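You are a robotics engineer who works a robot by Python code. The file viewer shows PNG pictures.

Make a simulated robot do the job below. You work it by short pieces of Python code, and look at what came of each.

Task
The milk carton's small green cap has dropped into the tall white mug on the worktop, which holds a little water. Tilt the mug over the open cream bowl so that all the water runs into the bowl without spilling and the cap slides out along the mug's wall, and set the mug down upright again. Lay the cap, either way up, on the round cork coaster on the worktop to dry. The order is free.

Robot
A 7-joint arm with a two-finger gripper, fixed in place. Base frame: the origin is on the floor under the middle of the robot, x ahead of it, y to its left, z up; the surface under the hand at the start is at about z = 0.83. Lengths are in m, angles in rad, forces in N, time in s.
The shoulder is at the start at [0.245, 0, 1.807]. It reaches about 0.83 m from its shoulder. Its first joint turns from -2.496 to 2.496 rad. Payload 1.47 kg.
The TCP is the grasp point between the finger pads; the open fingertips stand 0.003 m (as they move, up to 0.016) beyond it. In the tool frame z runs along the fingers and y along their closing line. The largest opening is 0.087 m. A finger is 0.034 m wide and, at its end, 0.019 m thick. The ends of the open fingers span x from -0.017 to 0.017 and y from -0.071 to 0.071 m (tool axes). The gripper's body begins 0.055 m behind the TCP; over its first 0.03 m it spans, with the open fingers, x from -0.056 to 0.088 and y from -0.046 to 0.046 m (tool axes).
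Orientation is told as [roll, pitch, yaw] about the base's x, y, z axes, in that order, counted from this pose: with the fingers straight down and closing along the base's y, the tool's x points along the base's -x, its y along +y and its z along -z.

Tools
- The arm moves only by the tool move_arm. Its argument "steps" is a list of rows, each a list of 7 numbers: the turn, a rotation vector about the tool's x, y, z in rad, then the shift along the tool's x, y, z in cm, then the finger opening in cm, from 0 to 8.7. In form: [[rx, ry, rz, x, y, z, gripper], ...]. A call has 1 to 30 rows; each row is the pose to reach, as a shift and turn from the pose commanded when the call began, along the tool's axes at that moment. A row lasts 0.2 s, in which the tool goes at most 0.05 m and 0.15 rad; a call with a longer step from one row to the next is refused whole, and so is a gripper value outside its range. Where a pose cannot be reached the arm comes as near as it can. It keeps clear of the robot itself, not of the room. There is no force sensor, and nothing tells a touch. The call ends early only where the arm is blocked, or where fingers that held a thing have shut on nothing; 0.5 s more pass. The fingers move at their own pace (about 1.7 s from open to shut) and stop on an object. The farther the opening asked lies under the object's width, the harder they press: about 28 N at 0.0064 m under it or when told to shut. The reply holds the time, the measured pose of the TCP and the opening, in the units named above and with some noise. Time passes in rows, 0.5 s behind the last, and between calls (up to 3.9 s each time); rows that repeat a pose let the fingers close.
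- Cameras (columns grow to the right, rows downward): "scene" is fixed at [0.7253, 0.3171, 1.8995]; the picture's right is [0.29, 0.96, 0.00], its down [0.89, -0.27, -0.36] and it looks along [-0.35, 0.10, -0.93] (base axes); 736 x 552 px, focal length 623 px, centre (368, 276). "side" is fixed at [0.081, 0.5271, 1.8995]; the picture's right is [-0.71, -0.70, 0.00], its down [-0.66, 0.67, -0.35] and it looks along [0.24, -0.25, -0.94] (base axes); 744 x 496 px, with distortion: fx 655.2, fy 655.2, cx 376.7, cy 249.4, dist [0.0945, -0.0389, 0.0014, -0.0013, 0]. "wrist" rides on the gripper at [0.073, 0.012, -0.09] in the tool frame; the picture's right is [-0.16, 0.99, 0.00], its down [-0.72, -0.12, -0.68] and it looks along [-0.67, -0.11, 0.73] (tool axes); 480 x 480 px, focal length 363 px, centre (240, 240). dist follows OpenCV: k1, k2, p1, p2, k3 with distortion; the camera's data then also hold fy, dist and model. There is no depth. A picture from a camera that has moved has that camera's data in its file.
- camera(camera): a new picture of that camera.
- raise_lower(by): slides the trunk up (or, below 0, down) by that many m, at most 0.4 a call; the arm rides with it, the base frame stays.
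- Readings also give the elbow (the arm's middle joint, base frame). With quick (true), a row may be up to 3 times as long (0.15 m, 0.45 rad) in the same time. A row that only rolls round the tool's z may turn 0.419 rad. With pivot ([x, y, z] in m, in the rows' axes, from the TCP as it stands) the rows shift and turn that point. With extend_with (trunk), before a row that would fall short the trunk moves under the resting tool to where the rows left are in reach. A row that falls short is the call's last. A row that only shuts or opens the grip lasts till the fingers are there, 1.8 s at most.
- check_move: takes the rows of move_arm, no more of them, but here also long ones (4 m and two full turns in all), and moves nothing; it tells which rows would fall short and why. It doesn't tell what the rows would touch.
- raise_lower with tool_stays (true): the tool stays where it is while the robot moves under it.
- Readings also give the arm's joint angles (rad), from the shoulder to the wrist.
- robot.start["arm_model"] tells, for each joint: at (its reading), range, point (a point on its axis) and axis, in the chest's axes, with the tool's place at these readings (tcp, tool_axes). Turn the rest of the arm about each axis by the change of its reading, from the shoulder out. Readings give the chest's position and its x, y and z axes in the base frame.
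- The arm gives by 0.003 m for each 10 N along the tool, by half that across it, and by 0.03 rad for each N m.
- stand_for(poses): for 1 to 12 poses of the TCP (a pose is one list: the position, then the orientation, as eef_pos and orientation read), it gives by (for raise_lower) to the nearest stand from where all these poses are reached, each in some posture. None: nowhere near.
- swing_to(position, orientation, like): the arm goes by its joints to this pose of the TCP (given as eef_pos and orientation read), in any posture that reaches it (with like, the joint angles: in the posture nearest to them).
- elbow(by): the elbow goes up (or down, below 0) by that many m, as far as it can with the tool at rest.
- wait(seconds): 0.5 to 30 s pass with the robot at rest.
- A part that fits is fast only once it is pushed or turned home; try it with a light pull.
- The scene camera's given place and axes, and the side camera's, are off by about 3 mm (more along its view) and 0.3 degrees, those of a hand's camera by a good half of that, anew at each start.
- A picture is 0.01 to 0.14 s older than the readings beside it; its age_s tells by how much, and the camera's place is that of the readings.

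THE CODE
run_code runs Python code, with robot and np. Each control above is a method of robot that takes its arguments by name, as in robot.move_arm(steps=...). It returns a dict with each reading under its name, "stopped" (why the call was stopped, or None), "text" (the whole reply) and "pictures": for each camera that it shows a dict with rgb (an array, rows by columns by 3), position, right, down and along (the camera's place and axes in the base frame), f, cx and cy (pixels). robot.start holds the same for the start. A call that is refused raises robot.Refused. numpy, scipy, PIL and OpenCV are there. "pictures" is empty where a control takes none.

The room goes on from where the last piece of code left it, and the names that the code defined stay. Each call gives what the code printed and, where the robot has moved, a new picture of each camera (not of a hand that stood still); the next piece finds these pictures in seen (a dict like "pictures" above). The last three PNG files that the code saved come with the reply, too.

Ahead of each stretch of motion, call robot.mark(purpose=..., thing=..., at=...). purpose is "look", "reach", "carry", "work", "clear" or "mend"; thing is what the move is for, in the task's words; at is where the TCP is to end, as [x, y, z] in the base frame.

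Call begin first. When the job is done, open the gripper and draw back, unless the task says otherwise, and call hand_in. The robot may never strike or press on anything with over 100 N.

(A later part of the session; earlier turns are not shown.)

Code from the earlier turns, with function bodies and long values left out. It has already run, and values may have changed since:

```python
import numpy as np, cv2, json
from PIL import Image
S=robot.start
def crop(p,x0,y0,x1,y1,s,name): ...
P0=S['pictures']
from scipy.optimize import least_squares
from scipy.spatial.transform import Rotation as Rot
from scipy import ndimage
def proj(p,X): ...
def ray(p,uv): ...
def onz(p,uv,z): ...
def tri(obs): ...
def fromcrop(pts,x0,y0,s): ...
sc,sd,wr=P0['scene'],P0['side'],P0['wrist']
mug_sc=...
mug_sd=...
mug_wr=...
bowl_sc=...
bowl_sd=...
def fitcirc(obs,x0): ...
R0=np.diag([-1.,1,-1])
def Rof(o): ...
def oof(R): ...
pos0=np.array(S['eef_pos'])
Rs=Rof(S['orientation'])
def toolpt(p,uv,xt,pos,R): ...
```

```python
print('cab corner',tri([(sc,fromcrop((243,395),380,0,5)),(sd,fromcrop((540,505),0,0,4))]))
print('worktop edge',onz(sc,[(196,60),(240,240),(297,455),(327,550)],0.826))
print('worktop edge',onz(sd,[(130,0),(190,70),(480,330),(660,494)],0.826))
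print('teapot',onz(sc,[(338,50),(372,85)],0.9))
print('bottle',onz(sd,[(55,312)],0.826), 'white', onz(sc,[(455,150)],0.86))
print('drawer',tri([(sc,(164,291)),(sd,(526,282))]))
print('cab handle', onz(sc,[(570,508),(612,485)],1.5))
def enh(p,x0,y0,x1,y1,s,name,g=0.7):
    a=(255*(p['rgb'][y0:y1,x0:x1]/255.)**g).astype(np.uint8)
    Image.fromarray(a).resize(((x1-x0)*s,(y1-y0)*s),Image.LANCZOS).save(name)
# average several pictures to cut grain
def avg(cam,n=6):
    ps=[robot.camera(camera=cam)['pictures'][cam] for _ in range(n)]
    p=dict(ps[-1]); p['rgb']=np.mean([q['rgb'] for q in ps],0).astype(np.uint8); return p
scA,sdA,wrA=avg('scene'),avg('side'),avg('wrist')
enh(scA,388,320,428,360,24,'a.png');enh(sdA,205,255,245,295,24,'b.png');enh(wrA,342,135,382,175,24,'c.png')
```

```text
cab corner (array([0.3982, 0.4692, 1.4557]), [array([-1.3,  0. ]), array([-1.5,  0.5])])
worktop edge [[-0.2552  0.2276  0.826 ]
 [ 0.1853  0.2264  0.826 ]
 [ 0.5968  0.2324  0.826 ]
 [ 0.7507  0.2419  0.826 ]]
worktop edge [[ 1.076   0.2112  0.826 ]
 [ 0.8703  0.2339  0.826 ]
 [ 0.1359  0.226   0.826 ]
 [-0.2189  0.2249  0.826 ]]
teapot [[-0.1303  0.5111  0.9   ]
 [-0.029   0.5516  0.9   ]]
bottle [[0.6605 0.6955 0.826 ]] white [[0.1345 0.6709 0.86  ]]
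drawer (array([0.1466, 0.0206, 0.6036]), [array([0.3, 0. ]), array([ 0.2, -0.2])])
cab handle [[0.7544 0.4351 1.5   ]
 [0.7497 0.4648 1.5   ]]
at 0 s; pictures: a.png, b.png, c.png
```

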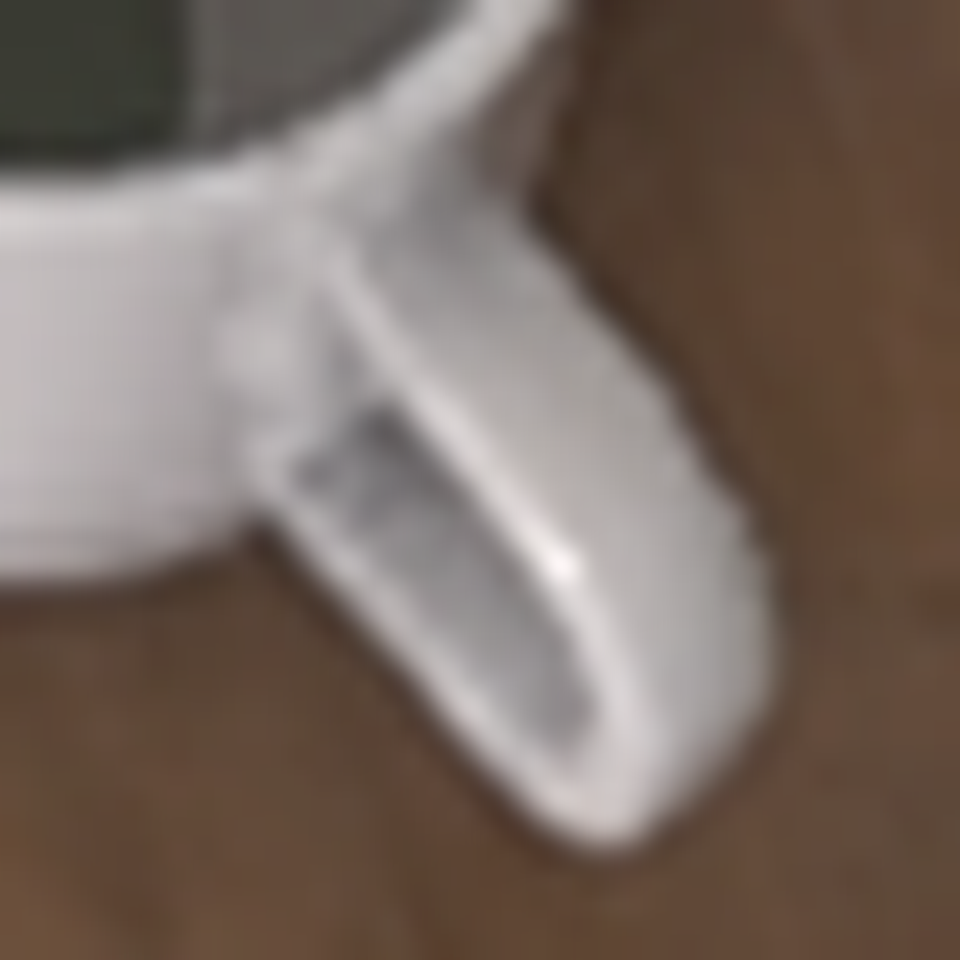

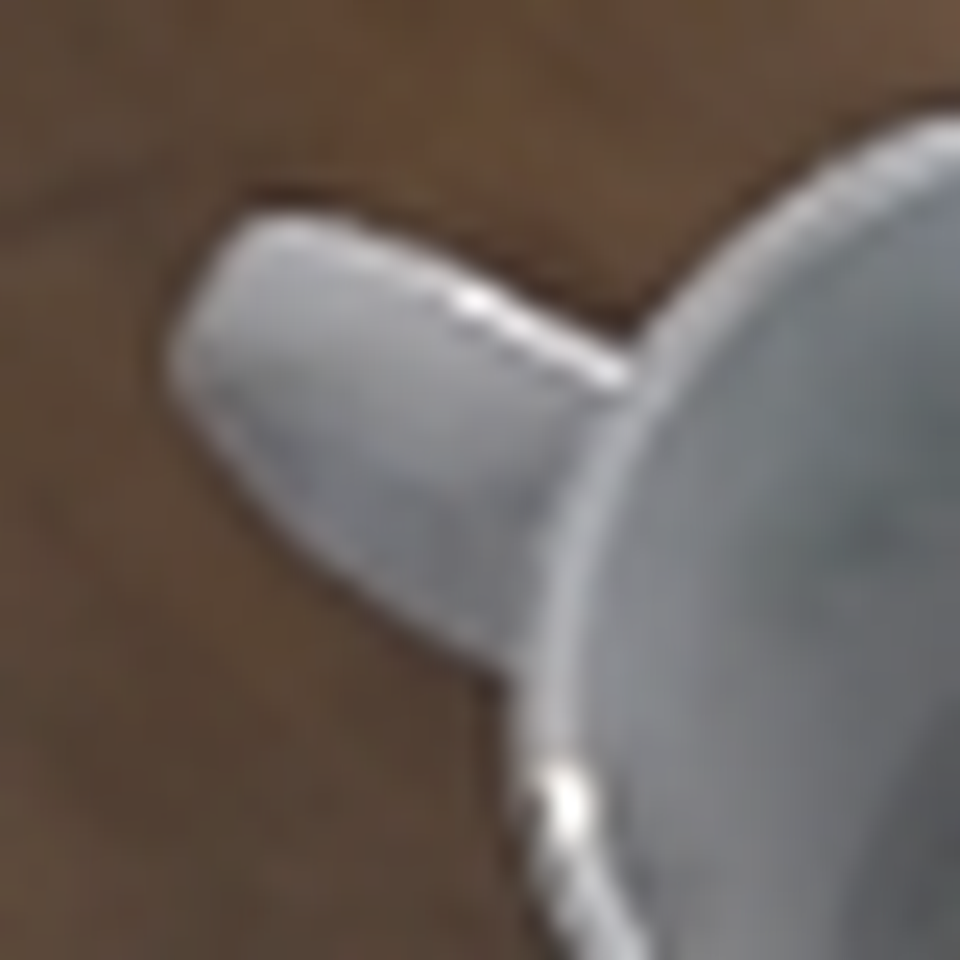

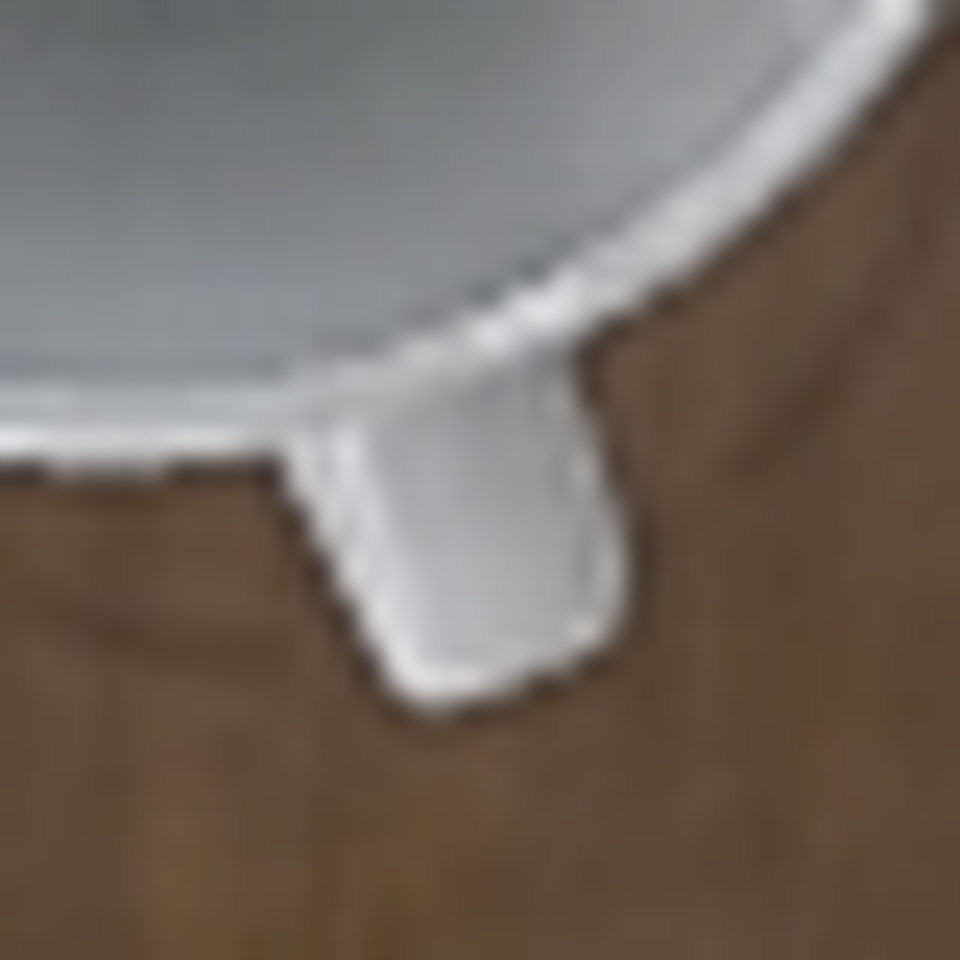

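```python
def Rx(a): c,s=np.cos(a),np.sin(a); return np.array([[1,0,0],[0,c,-s],[0,s,c]])
def Ry(a): c,s=np.cos(a),np.sin(a); return np.array([[c,0,s],[0,1,0],[-s,0,c]])
def Rz(a): c,s=np.cos(a),np.sin(a); return np.array([[c,-s,0],[s,c,0],[0,0,1]])
AM=S['arm_model']; QL=np.array(AM['range'])
def fk(q,chz=0.,pts=False):
    # local z along the arm
    R=R0@Rz(q[0]); p=np.array([0.245,0,chz]); l=0.047; P=[p.copy()]
    def adv(d):
        nonlocal p
        p=p+R[:,2]*d; P.append(p.copy())
    for i in range(3): R=R@Ry(-q[1]); adv(l)
    for i in range(2): R=R@Rx(q[2]); adv(l)
    for i in range(4): R=R@Ry(-q[3]); adv(l)
    R=R@Rz(q[4]); adv(0.048)
    for i in range(3): R=R@Ry(-q[5]); adv(l if i<2 else 0.06)
    R=R@Rz(q[6]); adv(0.1224)
    return (p,R,np.array(P)) if pts else (p,R)
p,R,Pp=fk(AM['at'],0,True); print(Pp,R)
def toolR(az,pitch,roll=0):
    # tool z at azimuth az, pitched down; camera (tool x) up at roll 0
    az,pitch,roll=np.radians([az,pitch,roll])
    z=np.array([np.cos(az)*np.cos(pitch),np.sin(az)*np.cos(pitch),-np.sin(pitch)])
    x=np.array([np.cos(az)*np.sin(pitch),np.sin(az)*np.sin(pitch),np.cos(pitch)])
    return np.stack([x,np.cross(z,x),z],1)@Rz(roll)
def pose(p,R): return [float(v) for v in list(p)+list(oof(R))]
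M=np.array([0.4278,0.4451]); B=np.array([0.1914,0.3768]); C=np.array([0.6772,0.4411])
for name,p,R in [('body',[0.425,0.438,0.905],toolR(67,0)),('handle20',[0.49,0.466,0.9],toolR(198.6,20)),('handle60',[0.49,0.466,0.9],toolR(198.6,60)),('handle90',[0.487,0.465,0.91],toolR(198.6,90)),
   ('coaster90',[*C,0.85],toolR(45,90)),('coaster60',[*C,0.85],toolR(45,60,180)),('coaster55',[*C,0.85],toolR(45,55,180))]:
    try: r=robot.stand_for(poses=[pose(p,R)]); print(name,r['text'])
    except Exception as e: print(name,e)
r=robot.check_move(steps=[[0,0,0.3,0,0,3,8.7]]); print(r)
```

```text
[[ 0.245   0.      0.    ]
 [ 0.2459  0.0044 -0.0468]
 [ 0.2476  0.0132 -0.0929]
 [ 0.2501  0.0263 -0.138 ]
 [ 0.25    0.0399 -0.183 ]
 [ 0.247   0.0539 -0.2277]
 [ 0.248   0.0852 -0.2628]
 [ 0.2527  0.1279 -0.2818]
 [ 0.2602  0.1743 -0.2812]
 [ 0.2692  0.2159 -0.2611]
 [ 0.2784  0.2583 -0.2406]
 [ 0.288   0.303  -0.2513]
 [ 0.2942  0.3315 -0.2881]
 [ 0.2942  0.3315 -0.3481]
 [ 0.2942  0.3315 -0.4705]] [[-1.     -0.0009  0.0001]
 [-0.0009  1.     -0.0001]
 [-0.0001 -0.0001 -1.    ]]
code7:30: UserWarning: Gimbal lock detected. Setting third angle to zero since it is not possible to uniquely determine all angles.
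  try: r=robot.stand_for(poses=[pose(p,R)]); print(name,r['text'])
body by: -0.5
handle20 by: None
handle60 by: None
handle90 by: None
coaster90 by: None
coaster60 by: None
coaster55 by: -0.7
{'stopped': None, 'text': 'every row is in reach', 'every row is in reach': '', 'pictures': {}}
at 0 s; pictures: scene, wrist, side
```

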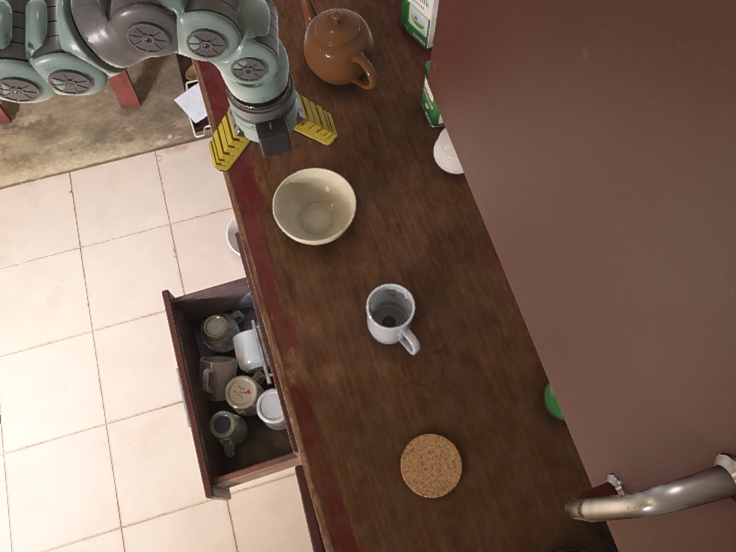

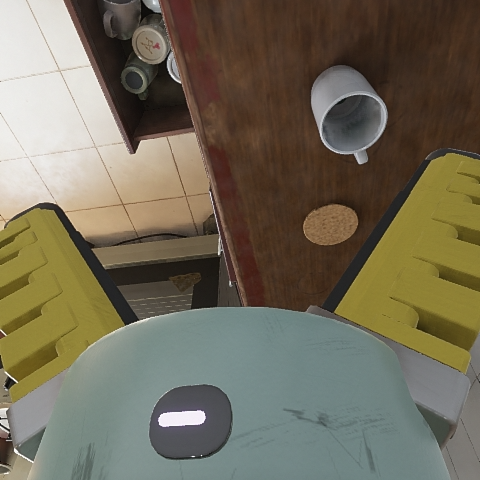

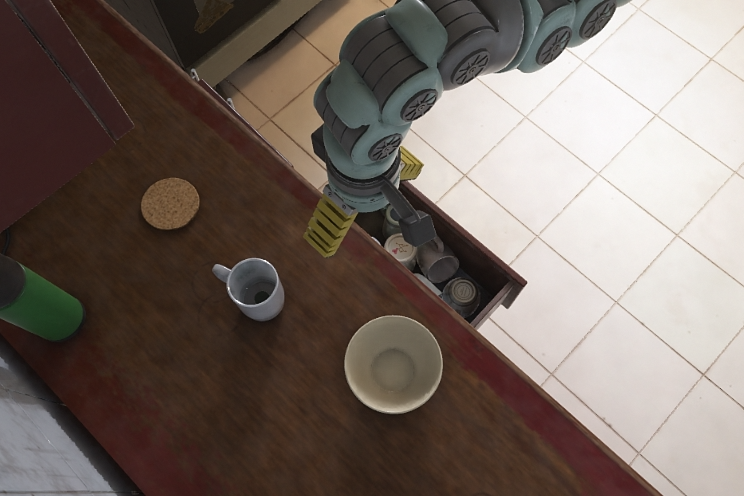

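```python
def edgepts(p,c,rmin,rmax,n=90,chan=2):
    im=p['rgb'][:,:,chan].astype(float); out=[]
    for a in np.linspace(0,2*np.pi,n,endpoint=False):
        r=np.arange(rmax,rmin,-0.1); u=c[0]+r*np.cos(a); v=c[1]+r*np.sin(a)
        s=ndimage.map_coordinates(im,[v-0.5,u-0.5],order=1)
        bg=np.median(s[:20]); idx=np.where(s>bg+18)[0]
        if len(idx)==0: continue
        i=idx[0]; top=s[i:i+18].max(); j=np.where(s>(bg+top)/2)[0][0]
        out.append((u[j],v[j]))
    return np.array(out)
E={'sc':(scA,edgepts(scA,(390,314),15,40)),'sd':(sdA,edgepts(sdA,(256,289),15,42)),'wr':(wrA,edgepts(wrA,(349,110),20,55))}
def circ(c,z,r,n=120):
    a=np.linspace(0,2*np.pi,n); return np.stack([c[0]+r*np.cos(a),c[1]+r*np.sin(a),0*a+z],1)
def sil(p,c,zt,rt,zb,rb,off=(0,0)):
    pts=np.vstack([proj(p,circ(c,zt,rt,240)),proj(p,circ(c,zb,rb,240))])+off
    return cv2.convexHull(pts.astype(np.float32))
def res(x):
    r=[]
    for k,(p,e) in E.items():
        off=x[6:8] if k=='wr' else (0,0)
        h=sil(p,x[:2],x[2],x[3],x[4],x[5],off)
        r+=[cv2.pointPolygonTest(h,(float(u),float(v)),True) for u,v in e]
    return np.array(r)
s=least_squares(res,[.428,.445,.938,.039,.84,.036,0.1,0.1],loss='cauchy',f_scale=0.3,diff_step=[2e-4,2e-4,1e-4,2e-3,1e-4,2e-3,0.1,0.1],x_scale=[.001]*6+[1,1])
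print(s.x, np.median(np.abs(s.fun)))
def overlay(p,box,sz,name,curves=(),pts=(),g=0.8):
    x0,y0,x1,y1=box
    a=(255*(p['rgb'][y0:y1,x0:x1]/255.)**g).astype(np.uint8)
    im=np.array(Image.fromarray(a).resize(((x1-x0)*sz,(y1-y0)*sz),Image.BICUBIC))
    for c in curves:
        uv=(proj(p,c)-[x0,y0])*sz; cv2.polylines(im,[np.round(uv).astype(np.int32)],False,(255,0,0),1)
    for u in pts: cv2.circle(im,tuple(int(t) for t in np.round((np.array(u)-[x0,y0])*sz)),2,(0,255,0),-1)
    Image.fromarray(im).save(name)
x=s.x; cs=[circ(x[:2],x[2],x[3]),circ(x[:2],x[4],x[5])]
overlay(scA,(350,270,440,370),9,'a.png',cs,E['sc'][1]);overlay(sdA,(200,240,300,335),9,'b.png',cs,E['sd'][1]);overlay(wrA,(295,55,405,175),8,'c.png',cs,E['wr'][1])
```

```text
[0.4278 0.4451 0.9372 0.0393 0.8448 0.0371 1.144  1.0452] 0.2446791888485248
at 0 s; pictures: a.png, b.png, c.png
```

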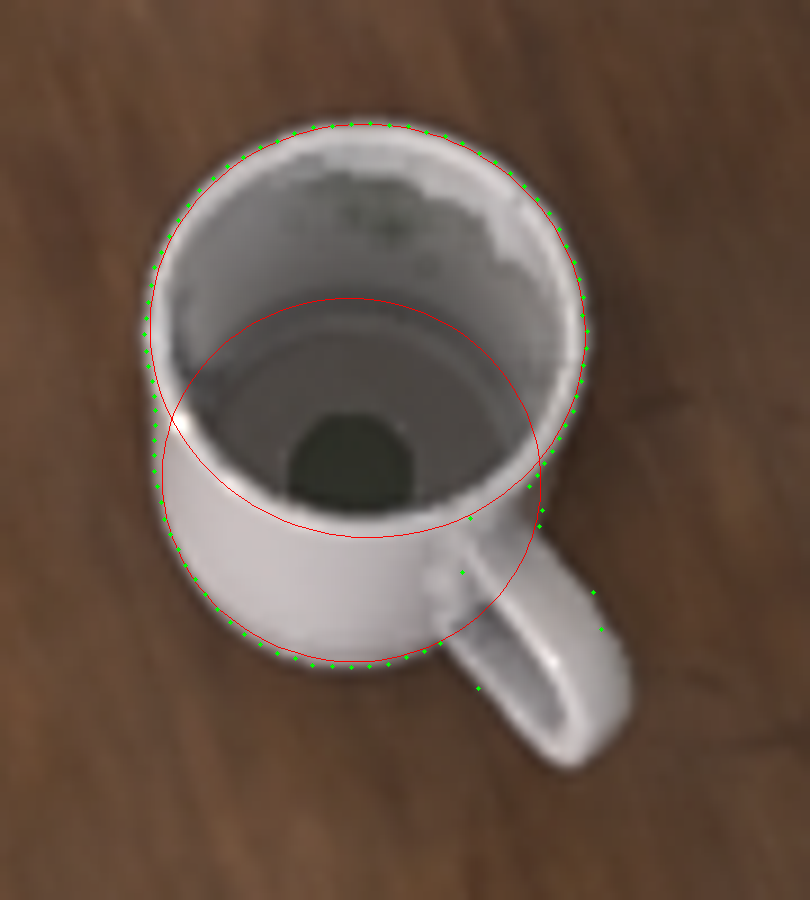

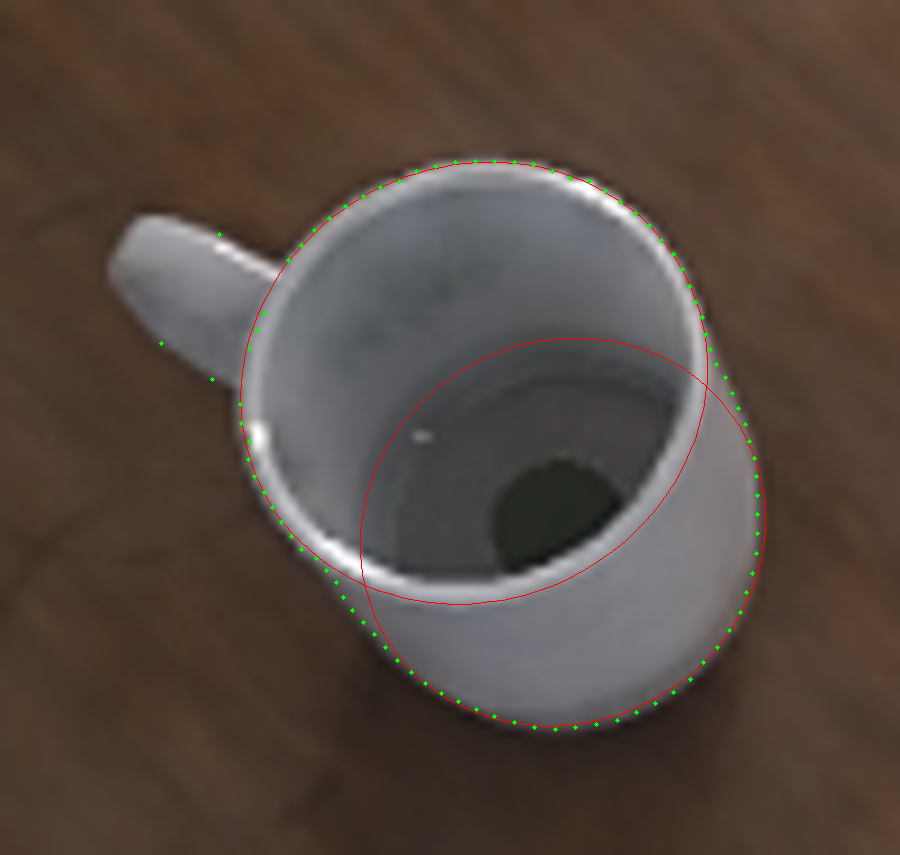

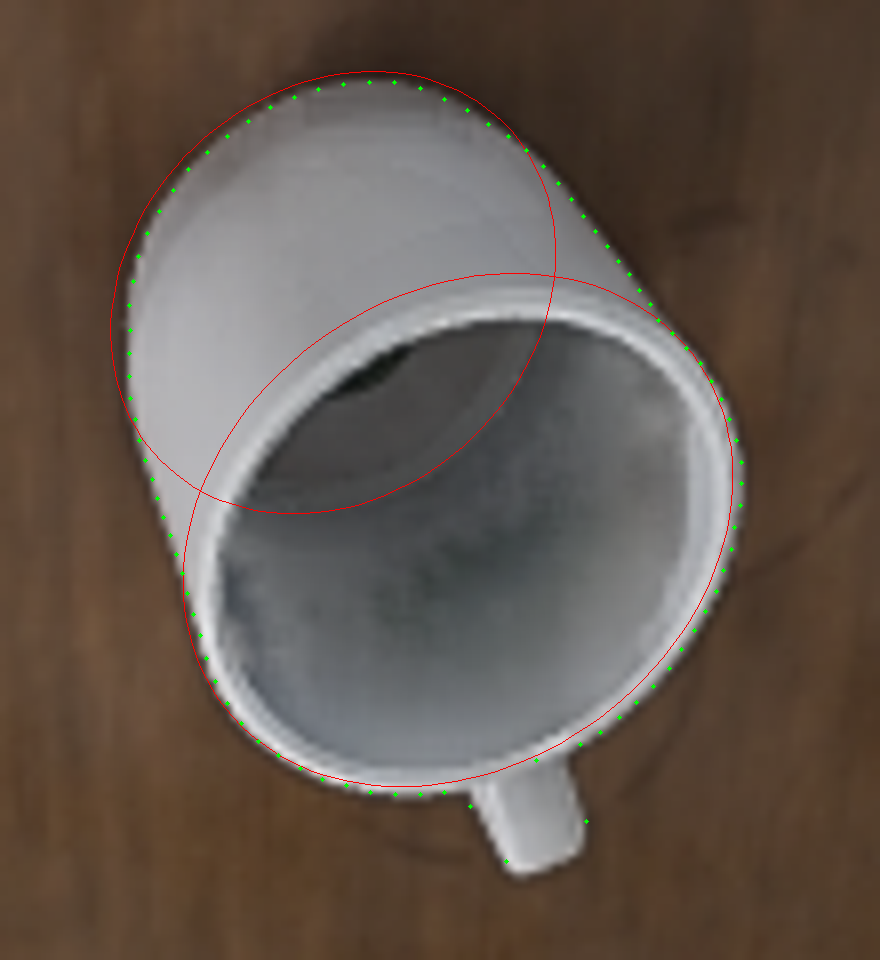

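```python
import warnings; warnings.filterwarnings('ignore')
ZT=0.826; ZR=0.938; RM=0.039; ZB=0.900; RB=0.0755
def jac(q,chz):
    p,R=fk(q,chz); J=np.zeros((6,7))
    for i in range(7):
        d=q.copy(); d[i]+=1e-5; p2,R2=fk(d,chz)
        W=R2@R.T
        J[:3,i]=(p2-p)/1e-5; J[3:,i]=np.array([W[2,1]-W[1,2],W[0,2]-W[2,0],W[1,0]-W[0,1]])/2e-5
    return p,R,J
def ik(p,R,q0,chz,W=np.ones(7),it=60):
    q=np.array(q0,float)
    for k in range(it):
        pc,Rc,J=jac(q,chz); e=np.r_[p-pc,0.3*Rot.from_matrix(R@Rc.T).as_rotvec()]; J[3:]*=0.3
        if np.linalg.norm(e)<1e-5: break
        Jw=J*W; dq=W*(Jw.T@np.linalg.solve(Jw@Jw.T+1e-4*np.eye(6),e))
        dq*=min(1,0.2/np.abs(dq).max()); q=np.clip(q+dq,QL[:,0],QL[:,1])
    return q,np.linalg.norm(e)
def boxpts(xr,yr,zr,n=6):
    return np.array([[x,y,z] for x in np.linspace(*xr,n) for y in np.linspace(*yr,n) for z in np.linspace(*zr,n)])
def fingerpts(gap):
    b=np.arcsin(gap/0.144); out=[]
    prof=[(s,0) for s in np.linspace(0.03,0.085,10)]+[(0.089,0.004),(0.089,0.010),(0.088,0.019)]+[(s,0.019+(0.088-s)*0.09) for s in np.linspace(0.03,0.085,10)]
    for sg in (1,-1):
        for s,t in prof:
            for x in np.linspace(-0.017,0.017,5):
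                out.append([x,sg*(s*np.sin(b)+t*np.cos(b)),-0.072+s*np.cos(b)-t*np.sin(b)])
    return np.array(out)
a_=np.linspace(0,2*np.pi,36,endpoint=False)
BODY=np.vstack([np.stack([0.046*np.cos(a_),0.046*np.sin(a_),0*a_+z],1) for z in np.linspace(-0.055,-0.16,12)]+[boxpts((-0.068,-0.03),(-0.016,0.016),(-0.115,-0.075)),boxpts((0.055,0.095),(-0.005,0.03),(-0.115,-0.075))])
ZG=0.903; DZ=0.008
def mugpts(zg=None):
    zg=zg or ZG
    return np.vstack([np.stack([0*a_+z-zg,RM*np.cos(a_),DZ+RM*np.sin(a_)],1) for z in np.linspace(ZT,ZR,24)])
bprof=np.array([(0,0.836),(0.033,0.838),(0.048,0.849),(0.061,0.866),(0.070,0.885),(0.0745,0.899)])
bp=np.vstack([np.linspace(bprof[i],bprof[i+1],12) for i in range(len(bprof)-1)])
def bowlclear(X):
    r=np.linalg.norm(X[:,:2]-B,axis=1)
    return np.sqrt((r[:,None]-bp[:,0])**2+(X[:,2:]-bp[:,1])**2).min()-0.001
def pourpose(th,P,phi,lip):
    R=Rz(np.radians(P))@Ry(np.radians(th))@toolR(-phi,0)
    lt=np.array([ZR-ZG,-RM*np.sin(np.radians(phi)),DZ+RM*np.cos(np.radians(phi))])
    return np.array(lip)-R@lt,R
HAND=np.vstack([fingerpts(0.069),BODY])
for phi in (90,75,60):
    row=[]
    for th in (0,30,45,60,70,80,90,100,110,120,130,140):
        for z in np.arange(1.05,0.86,-0.002):
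            p,R=pourpose(th,180,phi,[B[0]+0.025,B[1],z])
            ch,cm=bowlclear(HAND@R.T+p),bowlclear(mugpts()@R.T+p)
            if min(ch,cm)<0.01: break
        row.append(f"{th}:{z:.3f}{'h' if ch<cm else 'm'}")
    print(phi,row)
for chz in (1.323,1.27,1.22):
    for A in (55,67,80):
        R=toolR(A,0); p=np.r_[M,ZG]-DZ*R[:,2]
        q,e=ik(p,R,[-1.18,0.05,0,0.2,0.4,0.2,2.7],chz)
        print(chz,A,q,round(e,4))
```

```text
90 ['0:1.020m', '30:1.004m', '45:0.962m', '60:0.944h', '70:0.944h', '80:0.938h', '90:0.928h', '100:0.920h', '110:0.912h', '120:0.906h', '130:0.902h', '140:0.904h']
75 ['0:1.020m', '30:1.004m', '45:0.962m', '60:0.946h', '70:0.940h', '80:0.932h', '90:0.924h', '100:0.916h', '110:0.910h', '120:0.902h', '130:0.894h', '140:0.890h']
60 ['0:1.020m', '30:1.004m', '45:0.962m', '60:0.940h', '70:0.930h', '80:0.922h', '90:0.914h', '100:0.908h', '110:0.902h', '120:0.896h', '130:0.890h', '140:0.882h']
1.323 55 [-1.1692  0.0852 -0.0901  0.1797  0.4073  0.2263  2.6376] 0.0
1.323 67 [-1.3895  0.068   0.0795  0.1995  0.3515  0.1883  2.9996] 0.0
1.323 80 [-2.2264  0.0075  0.3756  0.083   0.8456  0.2617  3.002 ] 0.1205
1.27 55 [-1.068   0.033  -0.1712  0.2961  0.3976  0.1183  2.4225] 0.0
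1.27 67 [-1.2697  0.0257  0.0425  0.3195  0.427   0.0758  2.8096] 0.0
1.27 80 [-2.0196 -0.0578  0.4508  0.2394  1.2498  0.1735  3.002 ] 0.0009
1.22 55 [-0.9902  0.003  -0.285   0.3717  0.317   0.0325  2.2557] 0.0
1.22 67 [-1.1402  0.0066 -0.0405  0.4022  0.4308 -0.022   2.6306] 0.0
1.22 80 [-1.4926 -0.0112  0.3579  0.3628  0.8626  0.0416  3.002 ] 0.0
at 0 s; pictures: none, as the robot has not moved
```

```python
for a,b in [((655,510),(148,145)),((678,630),(170,262)),((998,528),(92,852)),((940,368),(245,997))]:
    X,e=tri([(sc,fromcrop(a,195,60,7)),(sd,fromcrop(b,290,115,7))]); print(Rs.T@(X-pos0),e)
# worktop height by texture agreement between cameras
def ortho(p,z,xr,yr,st=0.001):
    xs=np.arange(*xr,st);ys=np.arange(*yr,st);X,Y=np.meshgrid(xs,ys)
    uv=proj(p,np.stack([X.ravel(),Y.ravel(),np.full(X.size,z)],1))-0.5
    g=p['rgb'].astype(float).mean(2)
    return ndimage.map_coordinates(g,[uv[:,1],uv[:,0]],order=1).reshape(X.shape)
def hp(a): return ndimage.gaussian_filter(a,1.2)-ndimage.gaussian_filter(a,7)
for nm,xr,yr in [('front',(0.32,0.6),(0.25,0.37)),('mid',(0.52,0.61),(0.36,0.56)),('coaster',(0.645,0.71),(0.41,0.475)),('nearbowl',(0.15,0.33),(0.47,0.6))]:
    for pa,pb,n in [(scA,sdA,'sc-sd'),(scA,wrA,'sc-wr')]:
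        if nm=='nearbowl' and n=='sc-wr': continue
        zs=np.arange(0.80,0.86,0.001)
        xr2=(0.47,0.62) if nm=='front' else xr
        c=[np.corrcoef(hp(ortho(pa,z,xr2,yr)).ravel(),hp(ortho(pb,z,xr2,yr)).ravel())[0,1] for z in zs]
        print(nm,n,round(zs[np.argmax(c)],3),round(max(c),2))
```

```text
[-0.0524  0.0139 -0.1017] [array([ 0., -0.]), array([ 0., -0.])]
[-0.0522  0.0138 -0.0695] [array([ 0.2, -0. ]), array([ 0.2, -0.1])]
[-0.0139  0.0731 -0.017 ] [array([-0., -0.]), array([-0.,  0.])]
[ 0.0191  0.0728 -0.0183] [array([0.5, 0. ]), array([ 0.5, -0.3])]
front sc-sd 0.83 0.54
front sc-wr 0.821 0.25
mid sc-sd 0.829 0.23
mid sc-wr 0.821 0.15
coaster sc-sd 0.835 0.99
coaster sc-wr 0.835 0.59
nearbowl sc-sd 0.831 0.92
at 0 s; pictures: none, as the robot has not moved
```

```python
ZT=0.830; ZG=0.905; A=60
Rg=toolR(A,0); pg=np.r_[M,ZG]-DZ*Rg[:,2]
ppre=pg-0.06*Rg[:,2]+[0,0,0.015]
chz=1.7229-0.4
qpre,e=ik(ppre,Rg,[-1.18,0.0,0,0.25,0.3,0.2,2.6],chz); print(qpre,e)
q0=np.array(S['joint angles'])
for t in np.linspace(0,1,6):
    p,R,PP=fk(q0+(qpre-q0)*t,1.7229,True); H=np.vstack([fingerpts(0.087),BODY])@R.T+p
    print(round(t,1),p,H.max(0),PP[:,1].max().round(3))
from scipy.interpolate import PchipInterpolator as PC
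from scipy.spatial.transform import Slerp
for phi in (90,70):
    print('phi',phi)
    q,e=ik(pg,Rg,qpre,chz); print('grasp',q,e)
    lt=np.array([ZR-ZG,-RM*np.sin(np.radians(phi)),DZ+RM*np.cos(np.radians(phi))]); lip0=pg+Rg@lt
    Pf=85+phi; u=np.array([np.cos(np.radians(Pf)),np.sin(np.radians(Pf))])
    keys=[(0,A+phi,*lip0),(0,A+phi,*(lip0+[0,0,0.03])),(15,A+phi+15,*(B-0.09*u),0.99),(45,Pf,*(B-0.035*u),0.965),(60,Pf,*(B-0.025*u),0.945),(90,Pf,*(B-0.025*u),0.923),(110,Pf,*(B-0.025*u),0.91),(130,Pf,*(B-0.025*u),0.90),(145,Pf,*(B-0.025*u),0.895)]
    keys=np.array(keys)
    for i in range(len(keys)-1):
        for t in np.linspace(0,1,8)[1:]:
            k=keys[i]*(1-t)+keys[i+1]*t; p,R=pourpose(k[0],k[1],phi,k[2:]); q,e=ik(p,R,q,chz)
        print(k[0],p,q,round(e,4),round(bowlclear(HAND@R.T+p),3),round(bowlclear(mugpts()@R.T+p),3),fk(q,chz,True)[2][:,2].min().round(3))
```

```text
[-1.2044 -0.0297 -0.0799  0.317   0.3379  0.146   2.6727] 1.1919758170474504e-06
0.0 [0.2948 0.3318 1.2522] [0.3627 0.4001 1.4123] 0.332
0.2 [0.2911 0.3831 1.2355] [0.3629 0.4451 1.4017] 0.383
0.4 [0.2939 0.4221 1.2402] [0.3592 0.465  1.3939] 0.422
0.6 [0.3121 0.4405 1.2613] [0.377  0.4597 1.4026] 0.44
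0.8 [0.348  0.4303 1.2904] [0.4123 0.4429 1.4171] 0.43
1.0 [0.3938 0.3862 1.32  ] [0.4463 0.4117 1.415 ] 0.386
phi 90
grasp [-1.2302  0.0737 -0.0334  0.2011  0.361   0.1961  2.7708] 2.7530743970362883e-06
0.0 [0.4238 0.4382 0.935 ] [-1.1665  0.0442 -0.0696  0.2714  0.3627  0.1313  2.6653] 0.0 0.056 0.132 0.935
15.0 [0.3236 0.3493 0.9682] [-1.3691 -0.138  -0.0303  0.4618  0.2496  0.0482  2.5771] 0.0 0.037 0.037 0.968
45.0 [0.2763 0.3613 0.9692] [-1.4862 -0.1327  0.0001  0.4604  0.0215  0.0425  2.335 ] 0.0 0.022 0.018 0.969
60.0 [0.2635 0.3625 0.9623] [-1.4958 -0.129  -0.0475  0.4481 -0.1427  0.0556  2.1472] 0.0 0.011 0.014 0.962
90.0 [0.2485 0.3638 0.962 ] [-1.4878 -0.129  -0.1122  0.4447 -0.4397  0.0629  1.7954] 0.0 0.003 0.023 0.962
110.0 [0.2332 0.3651 0.9579] [-1.4641 -0.1279 -0.1755  0.4324 -0.6488  0.0819  1.5277] 0.0 0.006 0.026 0.958
130.0 [0.2158 0.3666 0.9511] [-1.3992 -0.1288 -0.2477  0.4111 -0.8502  0.1143  1.2206] 0.0 0.006 0.032 0.951
145.0 [0.2026 0.3678 0.9444] [-1.3178 -0.1326 -0.2989  0.3893 -0.9809  0.1456  0.9579] 0.0 -0.001 0.037 0.944
phi 70
grasp [-1.2302  0.0737 -0.0334  0.2011  0.361   0.1961  2.7708] 2.7530743970362883e-06
0.0 [0.4238 0.4382 0.935 ] [-1.1665  0.0442 -0.0696  0.2714  0.3627  0.1313  2.6653] 0.0 0.056 0.132 0.935
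15.0 [0.3087 0.3046 0.9689] [-1.4016 -0.2079 -0.0962  0.5239  0.2226  0.0063  2.5162] 0.0 0.042 0.037 0.969
45.0 [0.2678 0.3329 0.9712] [-1.5903 -0.1812 -0.2222  0.5613 -0.1709 -0.1101  2.1743] 0.0 0.022 0.018 0.971
60.0 [0.2557 0.3385 0.9646] [-1.684  -0.1616 -0.3742  0.5518 -0.5011 -0.1049  1.9699] 0.0 0.01 0.014 0.965
90.0 [0.2408 0.3455 0.9647] [-1.5672 -0.1588 -0.6283  0.4905 -1.1169  0.0165  1.4099] 0.062 0.011 0.023 0.966
110.0 [0.226  0.3523 0.9605] [-1.5642 -0.1212 -0.6283  0.4291  0.4369  0.1287 -0.329 ] 0.0051 0.012 0.026 0.96
130.0 [0.2095 0.3601 0.9532] [-1.4571 -0.0896 -0.5757  0.3382  0.3637  0.2439 -0.4952] 0.0 0.014 0.032 0.953
145.0 [0.1971 0.3659 0.946 ] [-1.3657 -0.0563 -0.5286  0.2561  0.3427  0.3348 -0.6307] 0.0 0.013 0.037 0.946
at 0 s; pictures: none, as the robot has not moved
```

```python
chz=1.350; drop=1.7229-chz
ppre=pg-0.05*Rg[:,2]+[0,0,0.015]
qg,e=ik(pg,Rg,[-1.2,0.1,-0.03,0.13,0.4,0.25,2.7],chz); print('grasp',qg,e)
qpre,e=ik(ppre,Rg,qg,chz); print('pre',qpre,e)
assert e<1e-4 and qg[6]<2.9
def show(r):
    global last
    last=r; print(r['text'])
robot.mark(purpose='reach',thing='tall white mug',at=[float(v) for v in pg])
po=pose(ppre+[0,0,drop],Rg)
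r=robot.swing_to(position=po[:3],orientation=po[3:],like=[float(v) for v in qpre]); show(r)
err=np.linalg.norm(np.array(r['eef_pos'])-po[:3]); aerr=Rot.from_matrix(Rof(r['orientation'])@Rg.T).magnitude(); print(err,aerr)
if err<0.005 and aerr<0.03 and r['stopped'] is None and np.abs(np.array(r['joint angles'])-qpre).max()<0.3:
    r=robot.raise_lower(by=-drop); show(r)
```

```text
grasp [-1.2878  0.1161 -0.0092  0.1117  0.344   0.27    2.8817] 7.500775426810296e-07
pre [-1.27    0.0103 -0.039   0.2458  0.3978  0.2041  2.7303] 1.3621557978676776e-07
time: 4.0
eef_pos: [0.3984, 0.3948, 1.2927]
orientation: [-2.108, 1.569, 2.085]
finger_gap: 0.0871
joint angles: [-1.265, 0.009, -0.04, 0.246, 0.387, 0.204, 2.737]
elbow: [0.253, 0.0747, 1.3682]
trunk travel left (down, up): [-1.097, 0.143]
chest position: [0.0006, -0.0008, 1.7231]
chest axes: [[1.0, 0.0, 0.0], [0.0, 1.0, 0.0], [0.0, 0.0, 1.0]]
0.00045274054220645056 0.0045770253362916995
time: 9.5
eef_pos: [0.3989, 0.3939, 0.9206]
orientation: [2.361, 1.572, 0.267]
finger_gap: 0.0871
joint angles: [-1.262, 0.009, -0.042, 0.248, 0.386, 0.202, 2.735]
elbow: [0.2558, 0.0766, 0.9971]
trunk travel left (down, up): [-0.725, 0.515]
chest position: [0.0001, -0.0006, 1.3489]
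chest axes: [[1.0, 0.0, 0.0], [0.0, 1.0, 0.0], [0.0, 0.0, 1.0]]
at 10 s; pictures: scene, wrist, side
```

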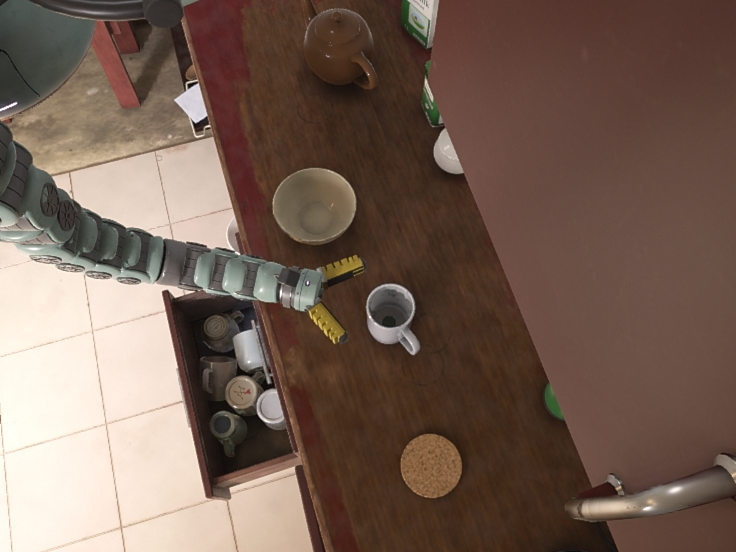

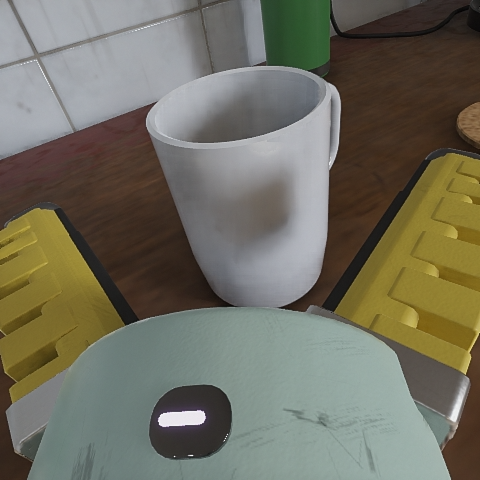

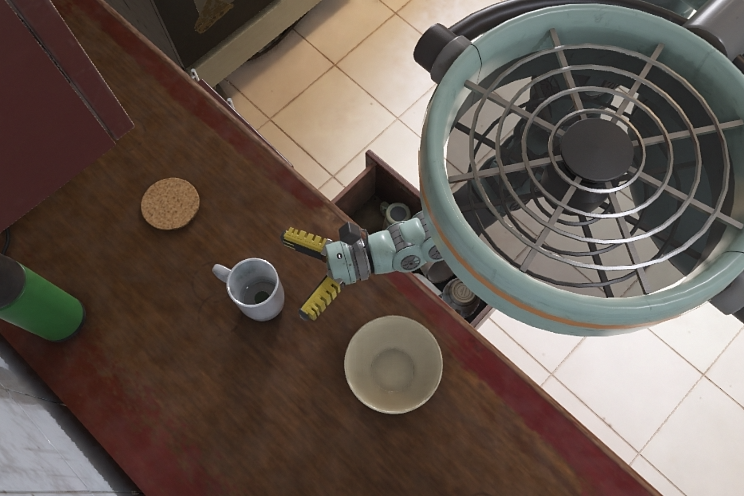

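```python
P1=dict(seen)
pc=np.array(last['eef_pos']);Rc=Rof(last['orientation'])
cs=[circ(M,z,0.0388) for z in (0.938,0.922,0.888,0.86)]+[circ(M,0.83,0.03)]
overlay(seen['wrist'],(100,40,400,340),3,'a.png',cs)
def fingercurves(gap,p,R,x=0.017):
    b=np.arcsin(gap/0.144); out=[]
    for sg in (1,-1):
        prof=[(0.03,0),(0.085,0),(0.089,0.004),(0.089,0.010),(0.088,0.019),(0.03,0.024)]
        out.append(np.array([[x,sg*(s*np.sin(b)+t*np.cos(b)),-0.072+s*np.cos(b)-t*np.sin(b)] for s,t in prof])@R.T+p)
    return out
fc=fingercurves(0.087,pc,Rc)
overlay(seen['scene'],(280,240,440,370),6,'b.png',fc);overlay(seen['side'],(200,210,380,340),6,'c.png',fc)
```

```text
at 10 s; pictures: a.png, b.png, c.png
```

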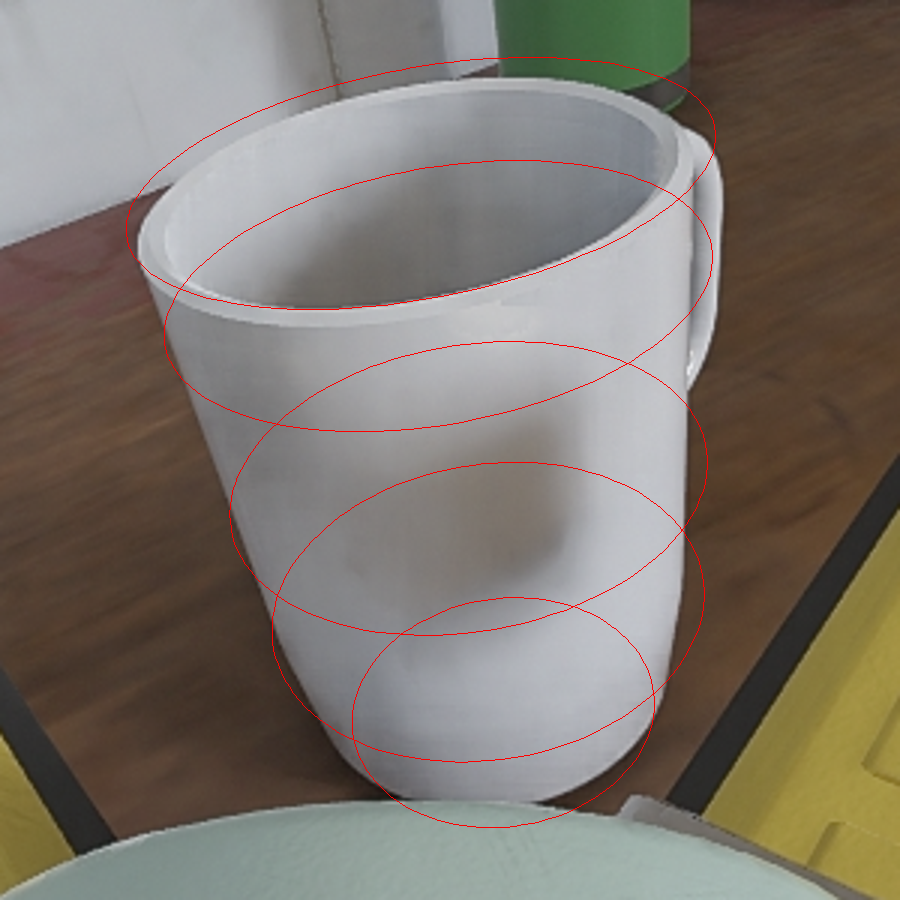

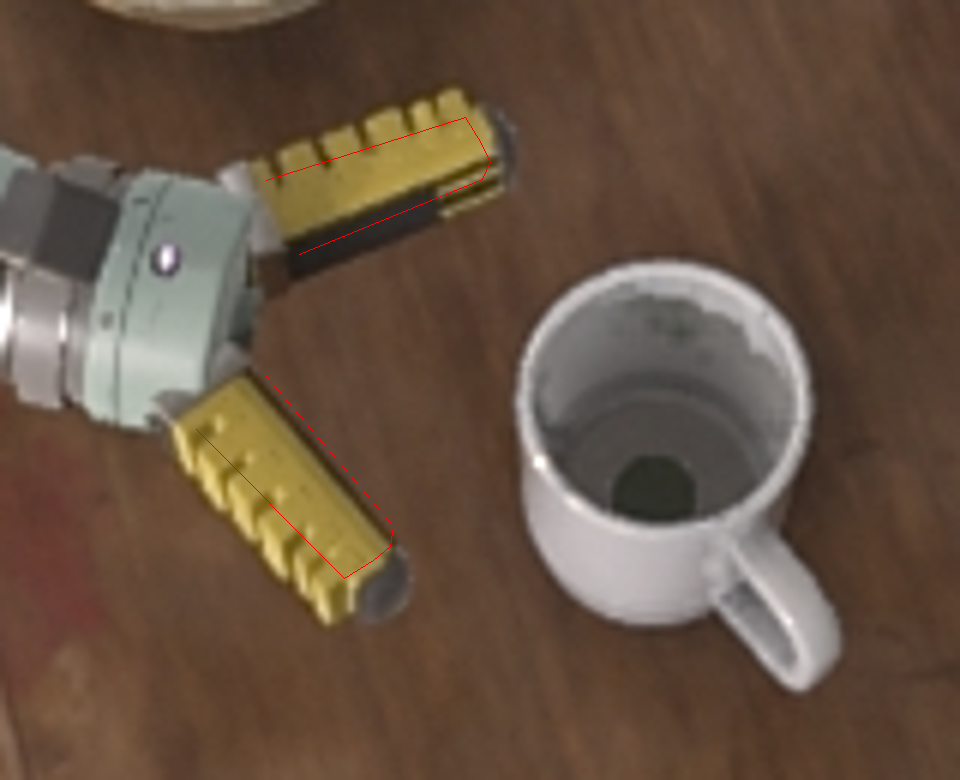

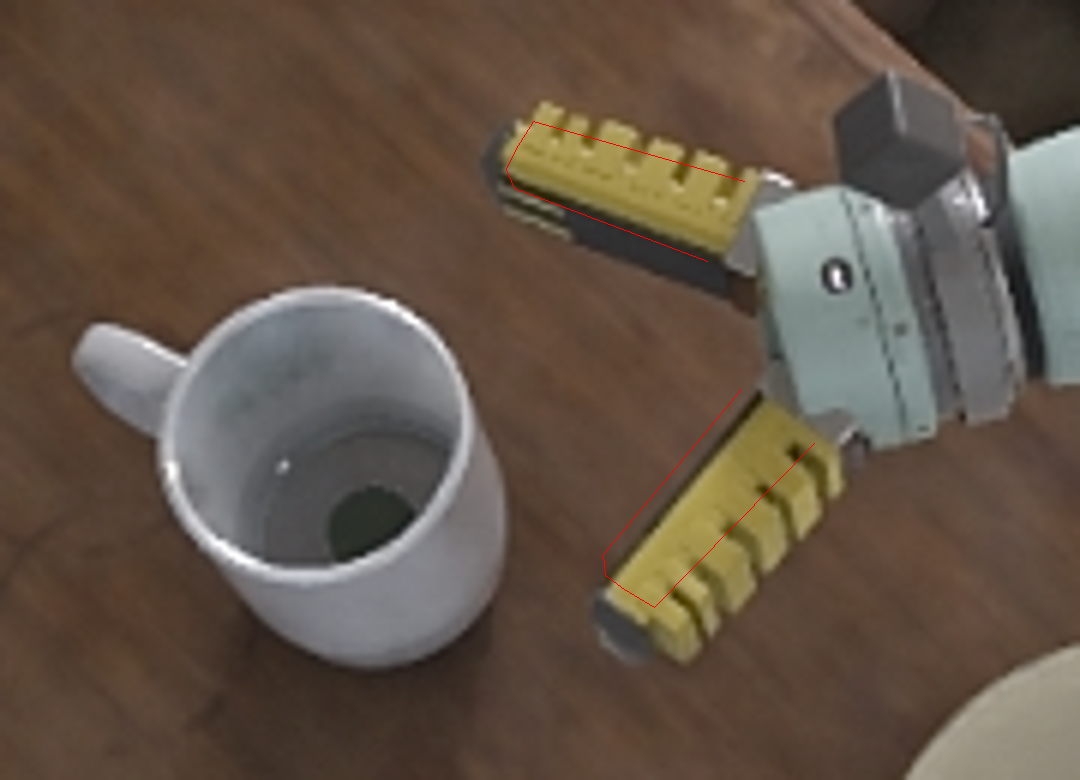

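```python
w1=P1['wrist']
rim1=fromcrop([(137,250),(150,210),(200,165),(300,112),(420,85),(530,77),(620,90),(670,115),(692,155),(680,185),(620,235),(520,285),(420,315),(310,327),(220,317),(165,295)],100,40,3)
print('w0+w1',fitcirc([(w1,rim1),(wr,mug_wr)],[.4,.4,.93,.04]))
print('all',fitcirc([(w1,rim1),(sc,mug_sc),(sd,mug_sd)],[.4,.4,.93,.04]))
def fit2(Q):
    s=least_squares(lambda x:np.linalg.norm(Q[:,:2]-x[:2],axis=1)-x[2],[*Q[:,:2].mean(0),0.04]); return s.x
for z in (0.933,0.935,0.937): 
    for n,p,uv in (('w',w1,rim1),('sc',sc,mug_sc),('sd',sd,mug_sd)):
        f=fit2(onz(p,uv,z)); print(z,n,f,'tool',Rc.T@(np.r_[f[:2],z]-pc))
print('scene fingers');print(toolpt(sc,fromcrop([(462,90),(332,625),(495,160),(388,543),(283,240),(243,375)],280,240,6),0.017,pc,Rc))
print('side fingers');print(toolpt(sd,fromcrop([(685,665),(543,100),(607,580),(507,165),(765,400),(722,255)],200,210,6),0.017,pc,Rc))
```

```text
w0+w1 (array([0.4301, 0.4489, 0.9341, 0.0388]), np.float64(0.001547309145392058))
all (array([0.4273, 0.4454, 0.9356, 0.039 ]), np.float64(0.0014273813727188318))
0.933 w [0.4296 0.4519 0.039 ] tool [ 0.0125 -0.0024  0.0656]
0.933 sc [0.4261 0.4455 0.04  ] tool [ 0.0124 -0.0022  0.0583]
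0.933 sd [0.429  0.4445 0.0399] tool [0.0125 0.0008 0.0589]
0.935 w [0.4274 0.4473 0.0376] tool [ 0.0145 -0.002   0.0605]
0.935 sc [0.4268 0.4452 0.0399] tool [ 0.0144 -0.0015  0.0584]
0.935 sd [0.4283 0.4447 0.0398] tool [0.0145 0.     0.0587]
0.937 w [0.4252 0.4427 0.0363] tool [ 0.0164 -0.0016  0.0554]
0.937 sc [0.4274 0.445  0.0398] tool [ 0.0164 -0.0009  0.0585]
0.937 sd [0.4276 0.4449 0.0397] tool [ 0.0164 -0.0007  0.0585]
scene fingers
[[ 0.017  -0.0761 -0.0161]
 [ 0.017   0.0815 -0.0133]
 [ 0.017  -0.0576 -0.0022]
 [ 0.017   0.0562 -0.0044]
 [ 0.017  -0.0211 -0.0535]
 [ 0.017   0.0193 -0.0542]]
side fingers
[[ 0.017  -0.0849 -0.0173]
 [ 0.017   0.0735 -0.0171]
 [ 0.017  -0.0583 -0.0036]
 [ 0.017   0.0581 -0.004 ]
 [ 0.017  -0.0228 -0.0533]
 [ 0.017   0.0187 -0.0521]]
at 10 s; pictures: none, as the robot has not moved
```

```python
M=np.array([0.4268,0.4458]); RM=0.0372; ZR=0.936; DZ=0.007; ZG=0.902
cp=ppre.copy(); cR=Rg.copy()
def mkrows(path,p0=None,R0_=None):
    p0=cp if p0 is None else p0; Rr=cR if R0_ is None else R0_
    return [[float(v) for v in (*Rot.from_matrix(Rr.T@R).as_rotvec(),*(100*Rr.T@(p-p0)),g)] for p,R,g in path]
def go(path,**kw):
    global cp,cR
    r=robot.move_arm(steps=mkrows(path),**kw); show(r)
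    cp,cR=np.array(path[-1][0]),np.array(path[-1][1])
    print('err',np.array(r['eef_pos'])-cp,Rot.from_matrix(Rof(r['orientation'])@cR.T).as_rotvec(),'stopped',r['stopped'])
    return r
def ease(n): t=np.linspace(0,1,n+1)[1:]; return t*t*(3-2*t)
def line(p0,R0_,p1,R1,n,g0,g1=None):
    g1=g0 if g1 is None else g1; w=Rot.from_matrix(R0_.T@R1).as_rotvec()
    return [(p0+(p1-p0)*t,R0_@Rot.from_rotvec(w*t).as_matrix(),g0+(g1-g0)*t) for t in ease(n)]
pg=np.r_[M,ZG]-DZ*Rg[:,2]
path=line(cp,cR,pg,Rg,7,8.7)+[(pg,Rg,5.8)]
c=robot.check_move(steps=mkrows(path)); print(c['text'])
if 'every row' in c['text']: r=go(path)
```

```text
every row is in reach
time: 12.1
eef_pos: [0.4232, 0.4391, 0.9023]
orientation: [-3.03, 1.569, 1.16]
finger_gap: 0.0668
joint angles: [-1.318, 0.124, 0.0, 0.098, 0.365, 0.281, 2.894]
elbow: [0.2822, 0.139, 1.0081]
joints allow a turn about the tool's z of: [0.0, -5.76]
trunk travel left (down, up): [-0.725, 0.515]
chest position: [0.0002, -0.0006, 1.3489]
chest axes: [[1.0, 0.0, 0.0001], [0.0, 1.0, 0.0], [-0.0001, 0.0, 1.0]]
err [-0.0001 -0.0006  0.0003] [ 0.0016 -0.0007  0.0012] stopped None
at 12 s; pictures: scene, wrist, side
```

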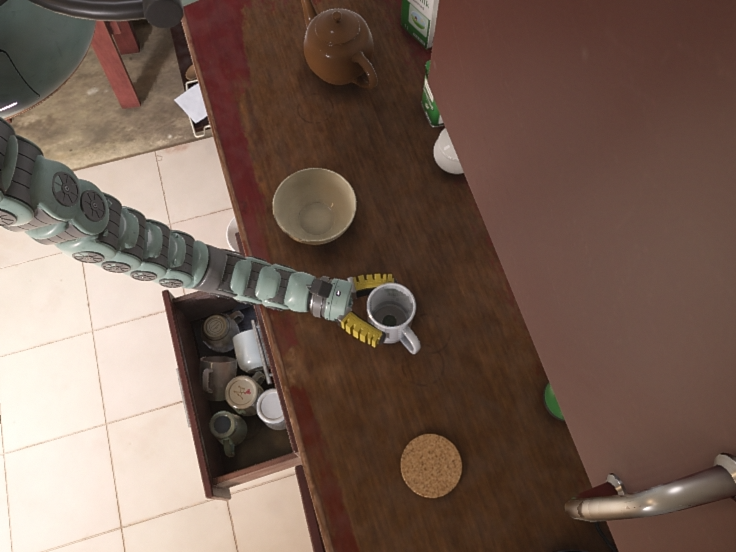

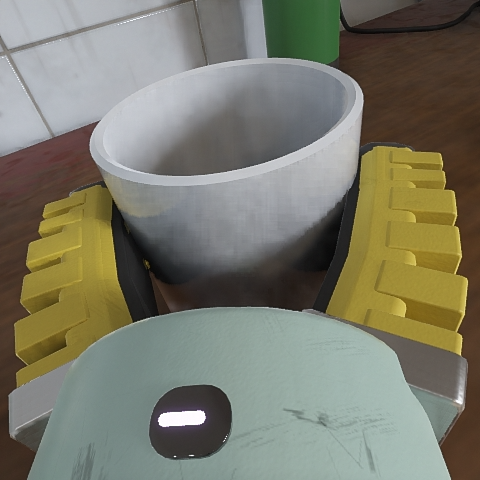

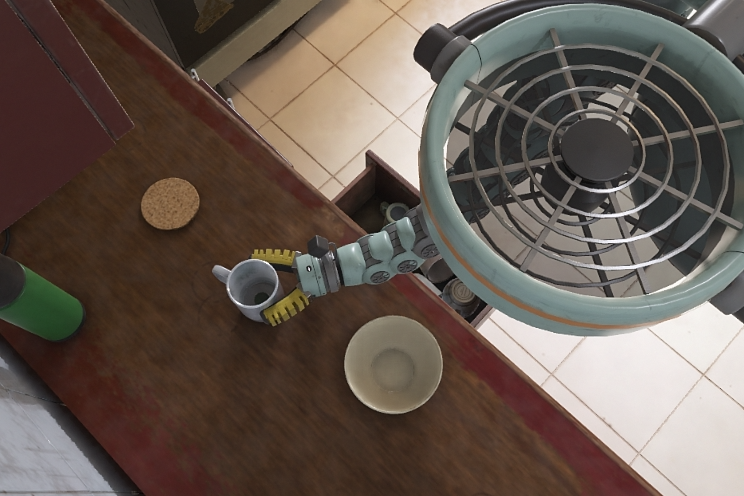

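```python
P2=dict(seen)
pc=np.array(last['eef_pos']);Rc=Rof(last['orientation'])
overlay(seen['wrist'],(40,30,460,350),2,'a.png',[circ(M,ZR,RM)])
overlay(seen['scene'],(320,260,440,370),8,'b.png');overlay(seen['side'],(205,230,335,340),8,'c.png')
rim2=np.array([(89.5,145),(96,124),(120,101),(160,79),(210,64),(262,57.5),(310,60),(345,72),(363,95),(358,115),(335,137),(295,159),(240,178),(180,186.5),(130,182),(100,167)])
for z in (0.935,0.936,0.937):
    f=fit2(onz(seen['wrist'],rim2,z)); print(z,f,Rc.T@(np.r_[f[:2],z]-pc))
```

```text
0.935 [0.4285 0.4499 0.0377] [ 0.0327 -0.0008  0.0121]
0.936 [0.4275 0.4476 0.0368] [ 0.0337 -0.0005  0.0095]
0.937 [0.4265 0.4452 0.0358] [ 0.0347 -0.0002  0.007 ]
at 12 s; pictures: a.png, b.png, c.png
```

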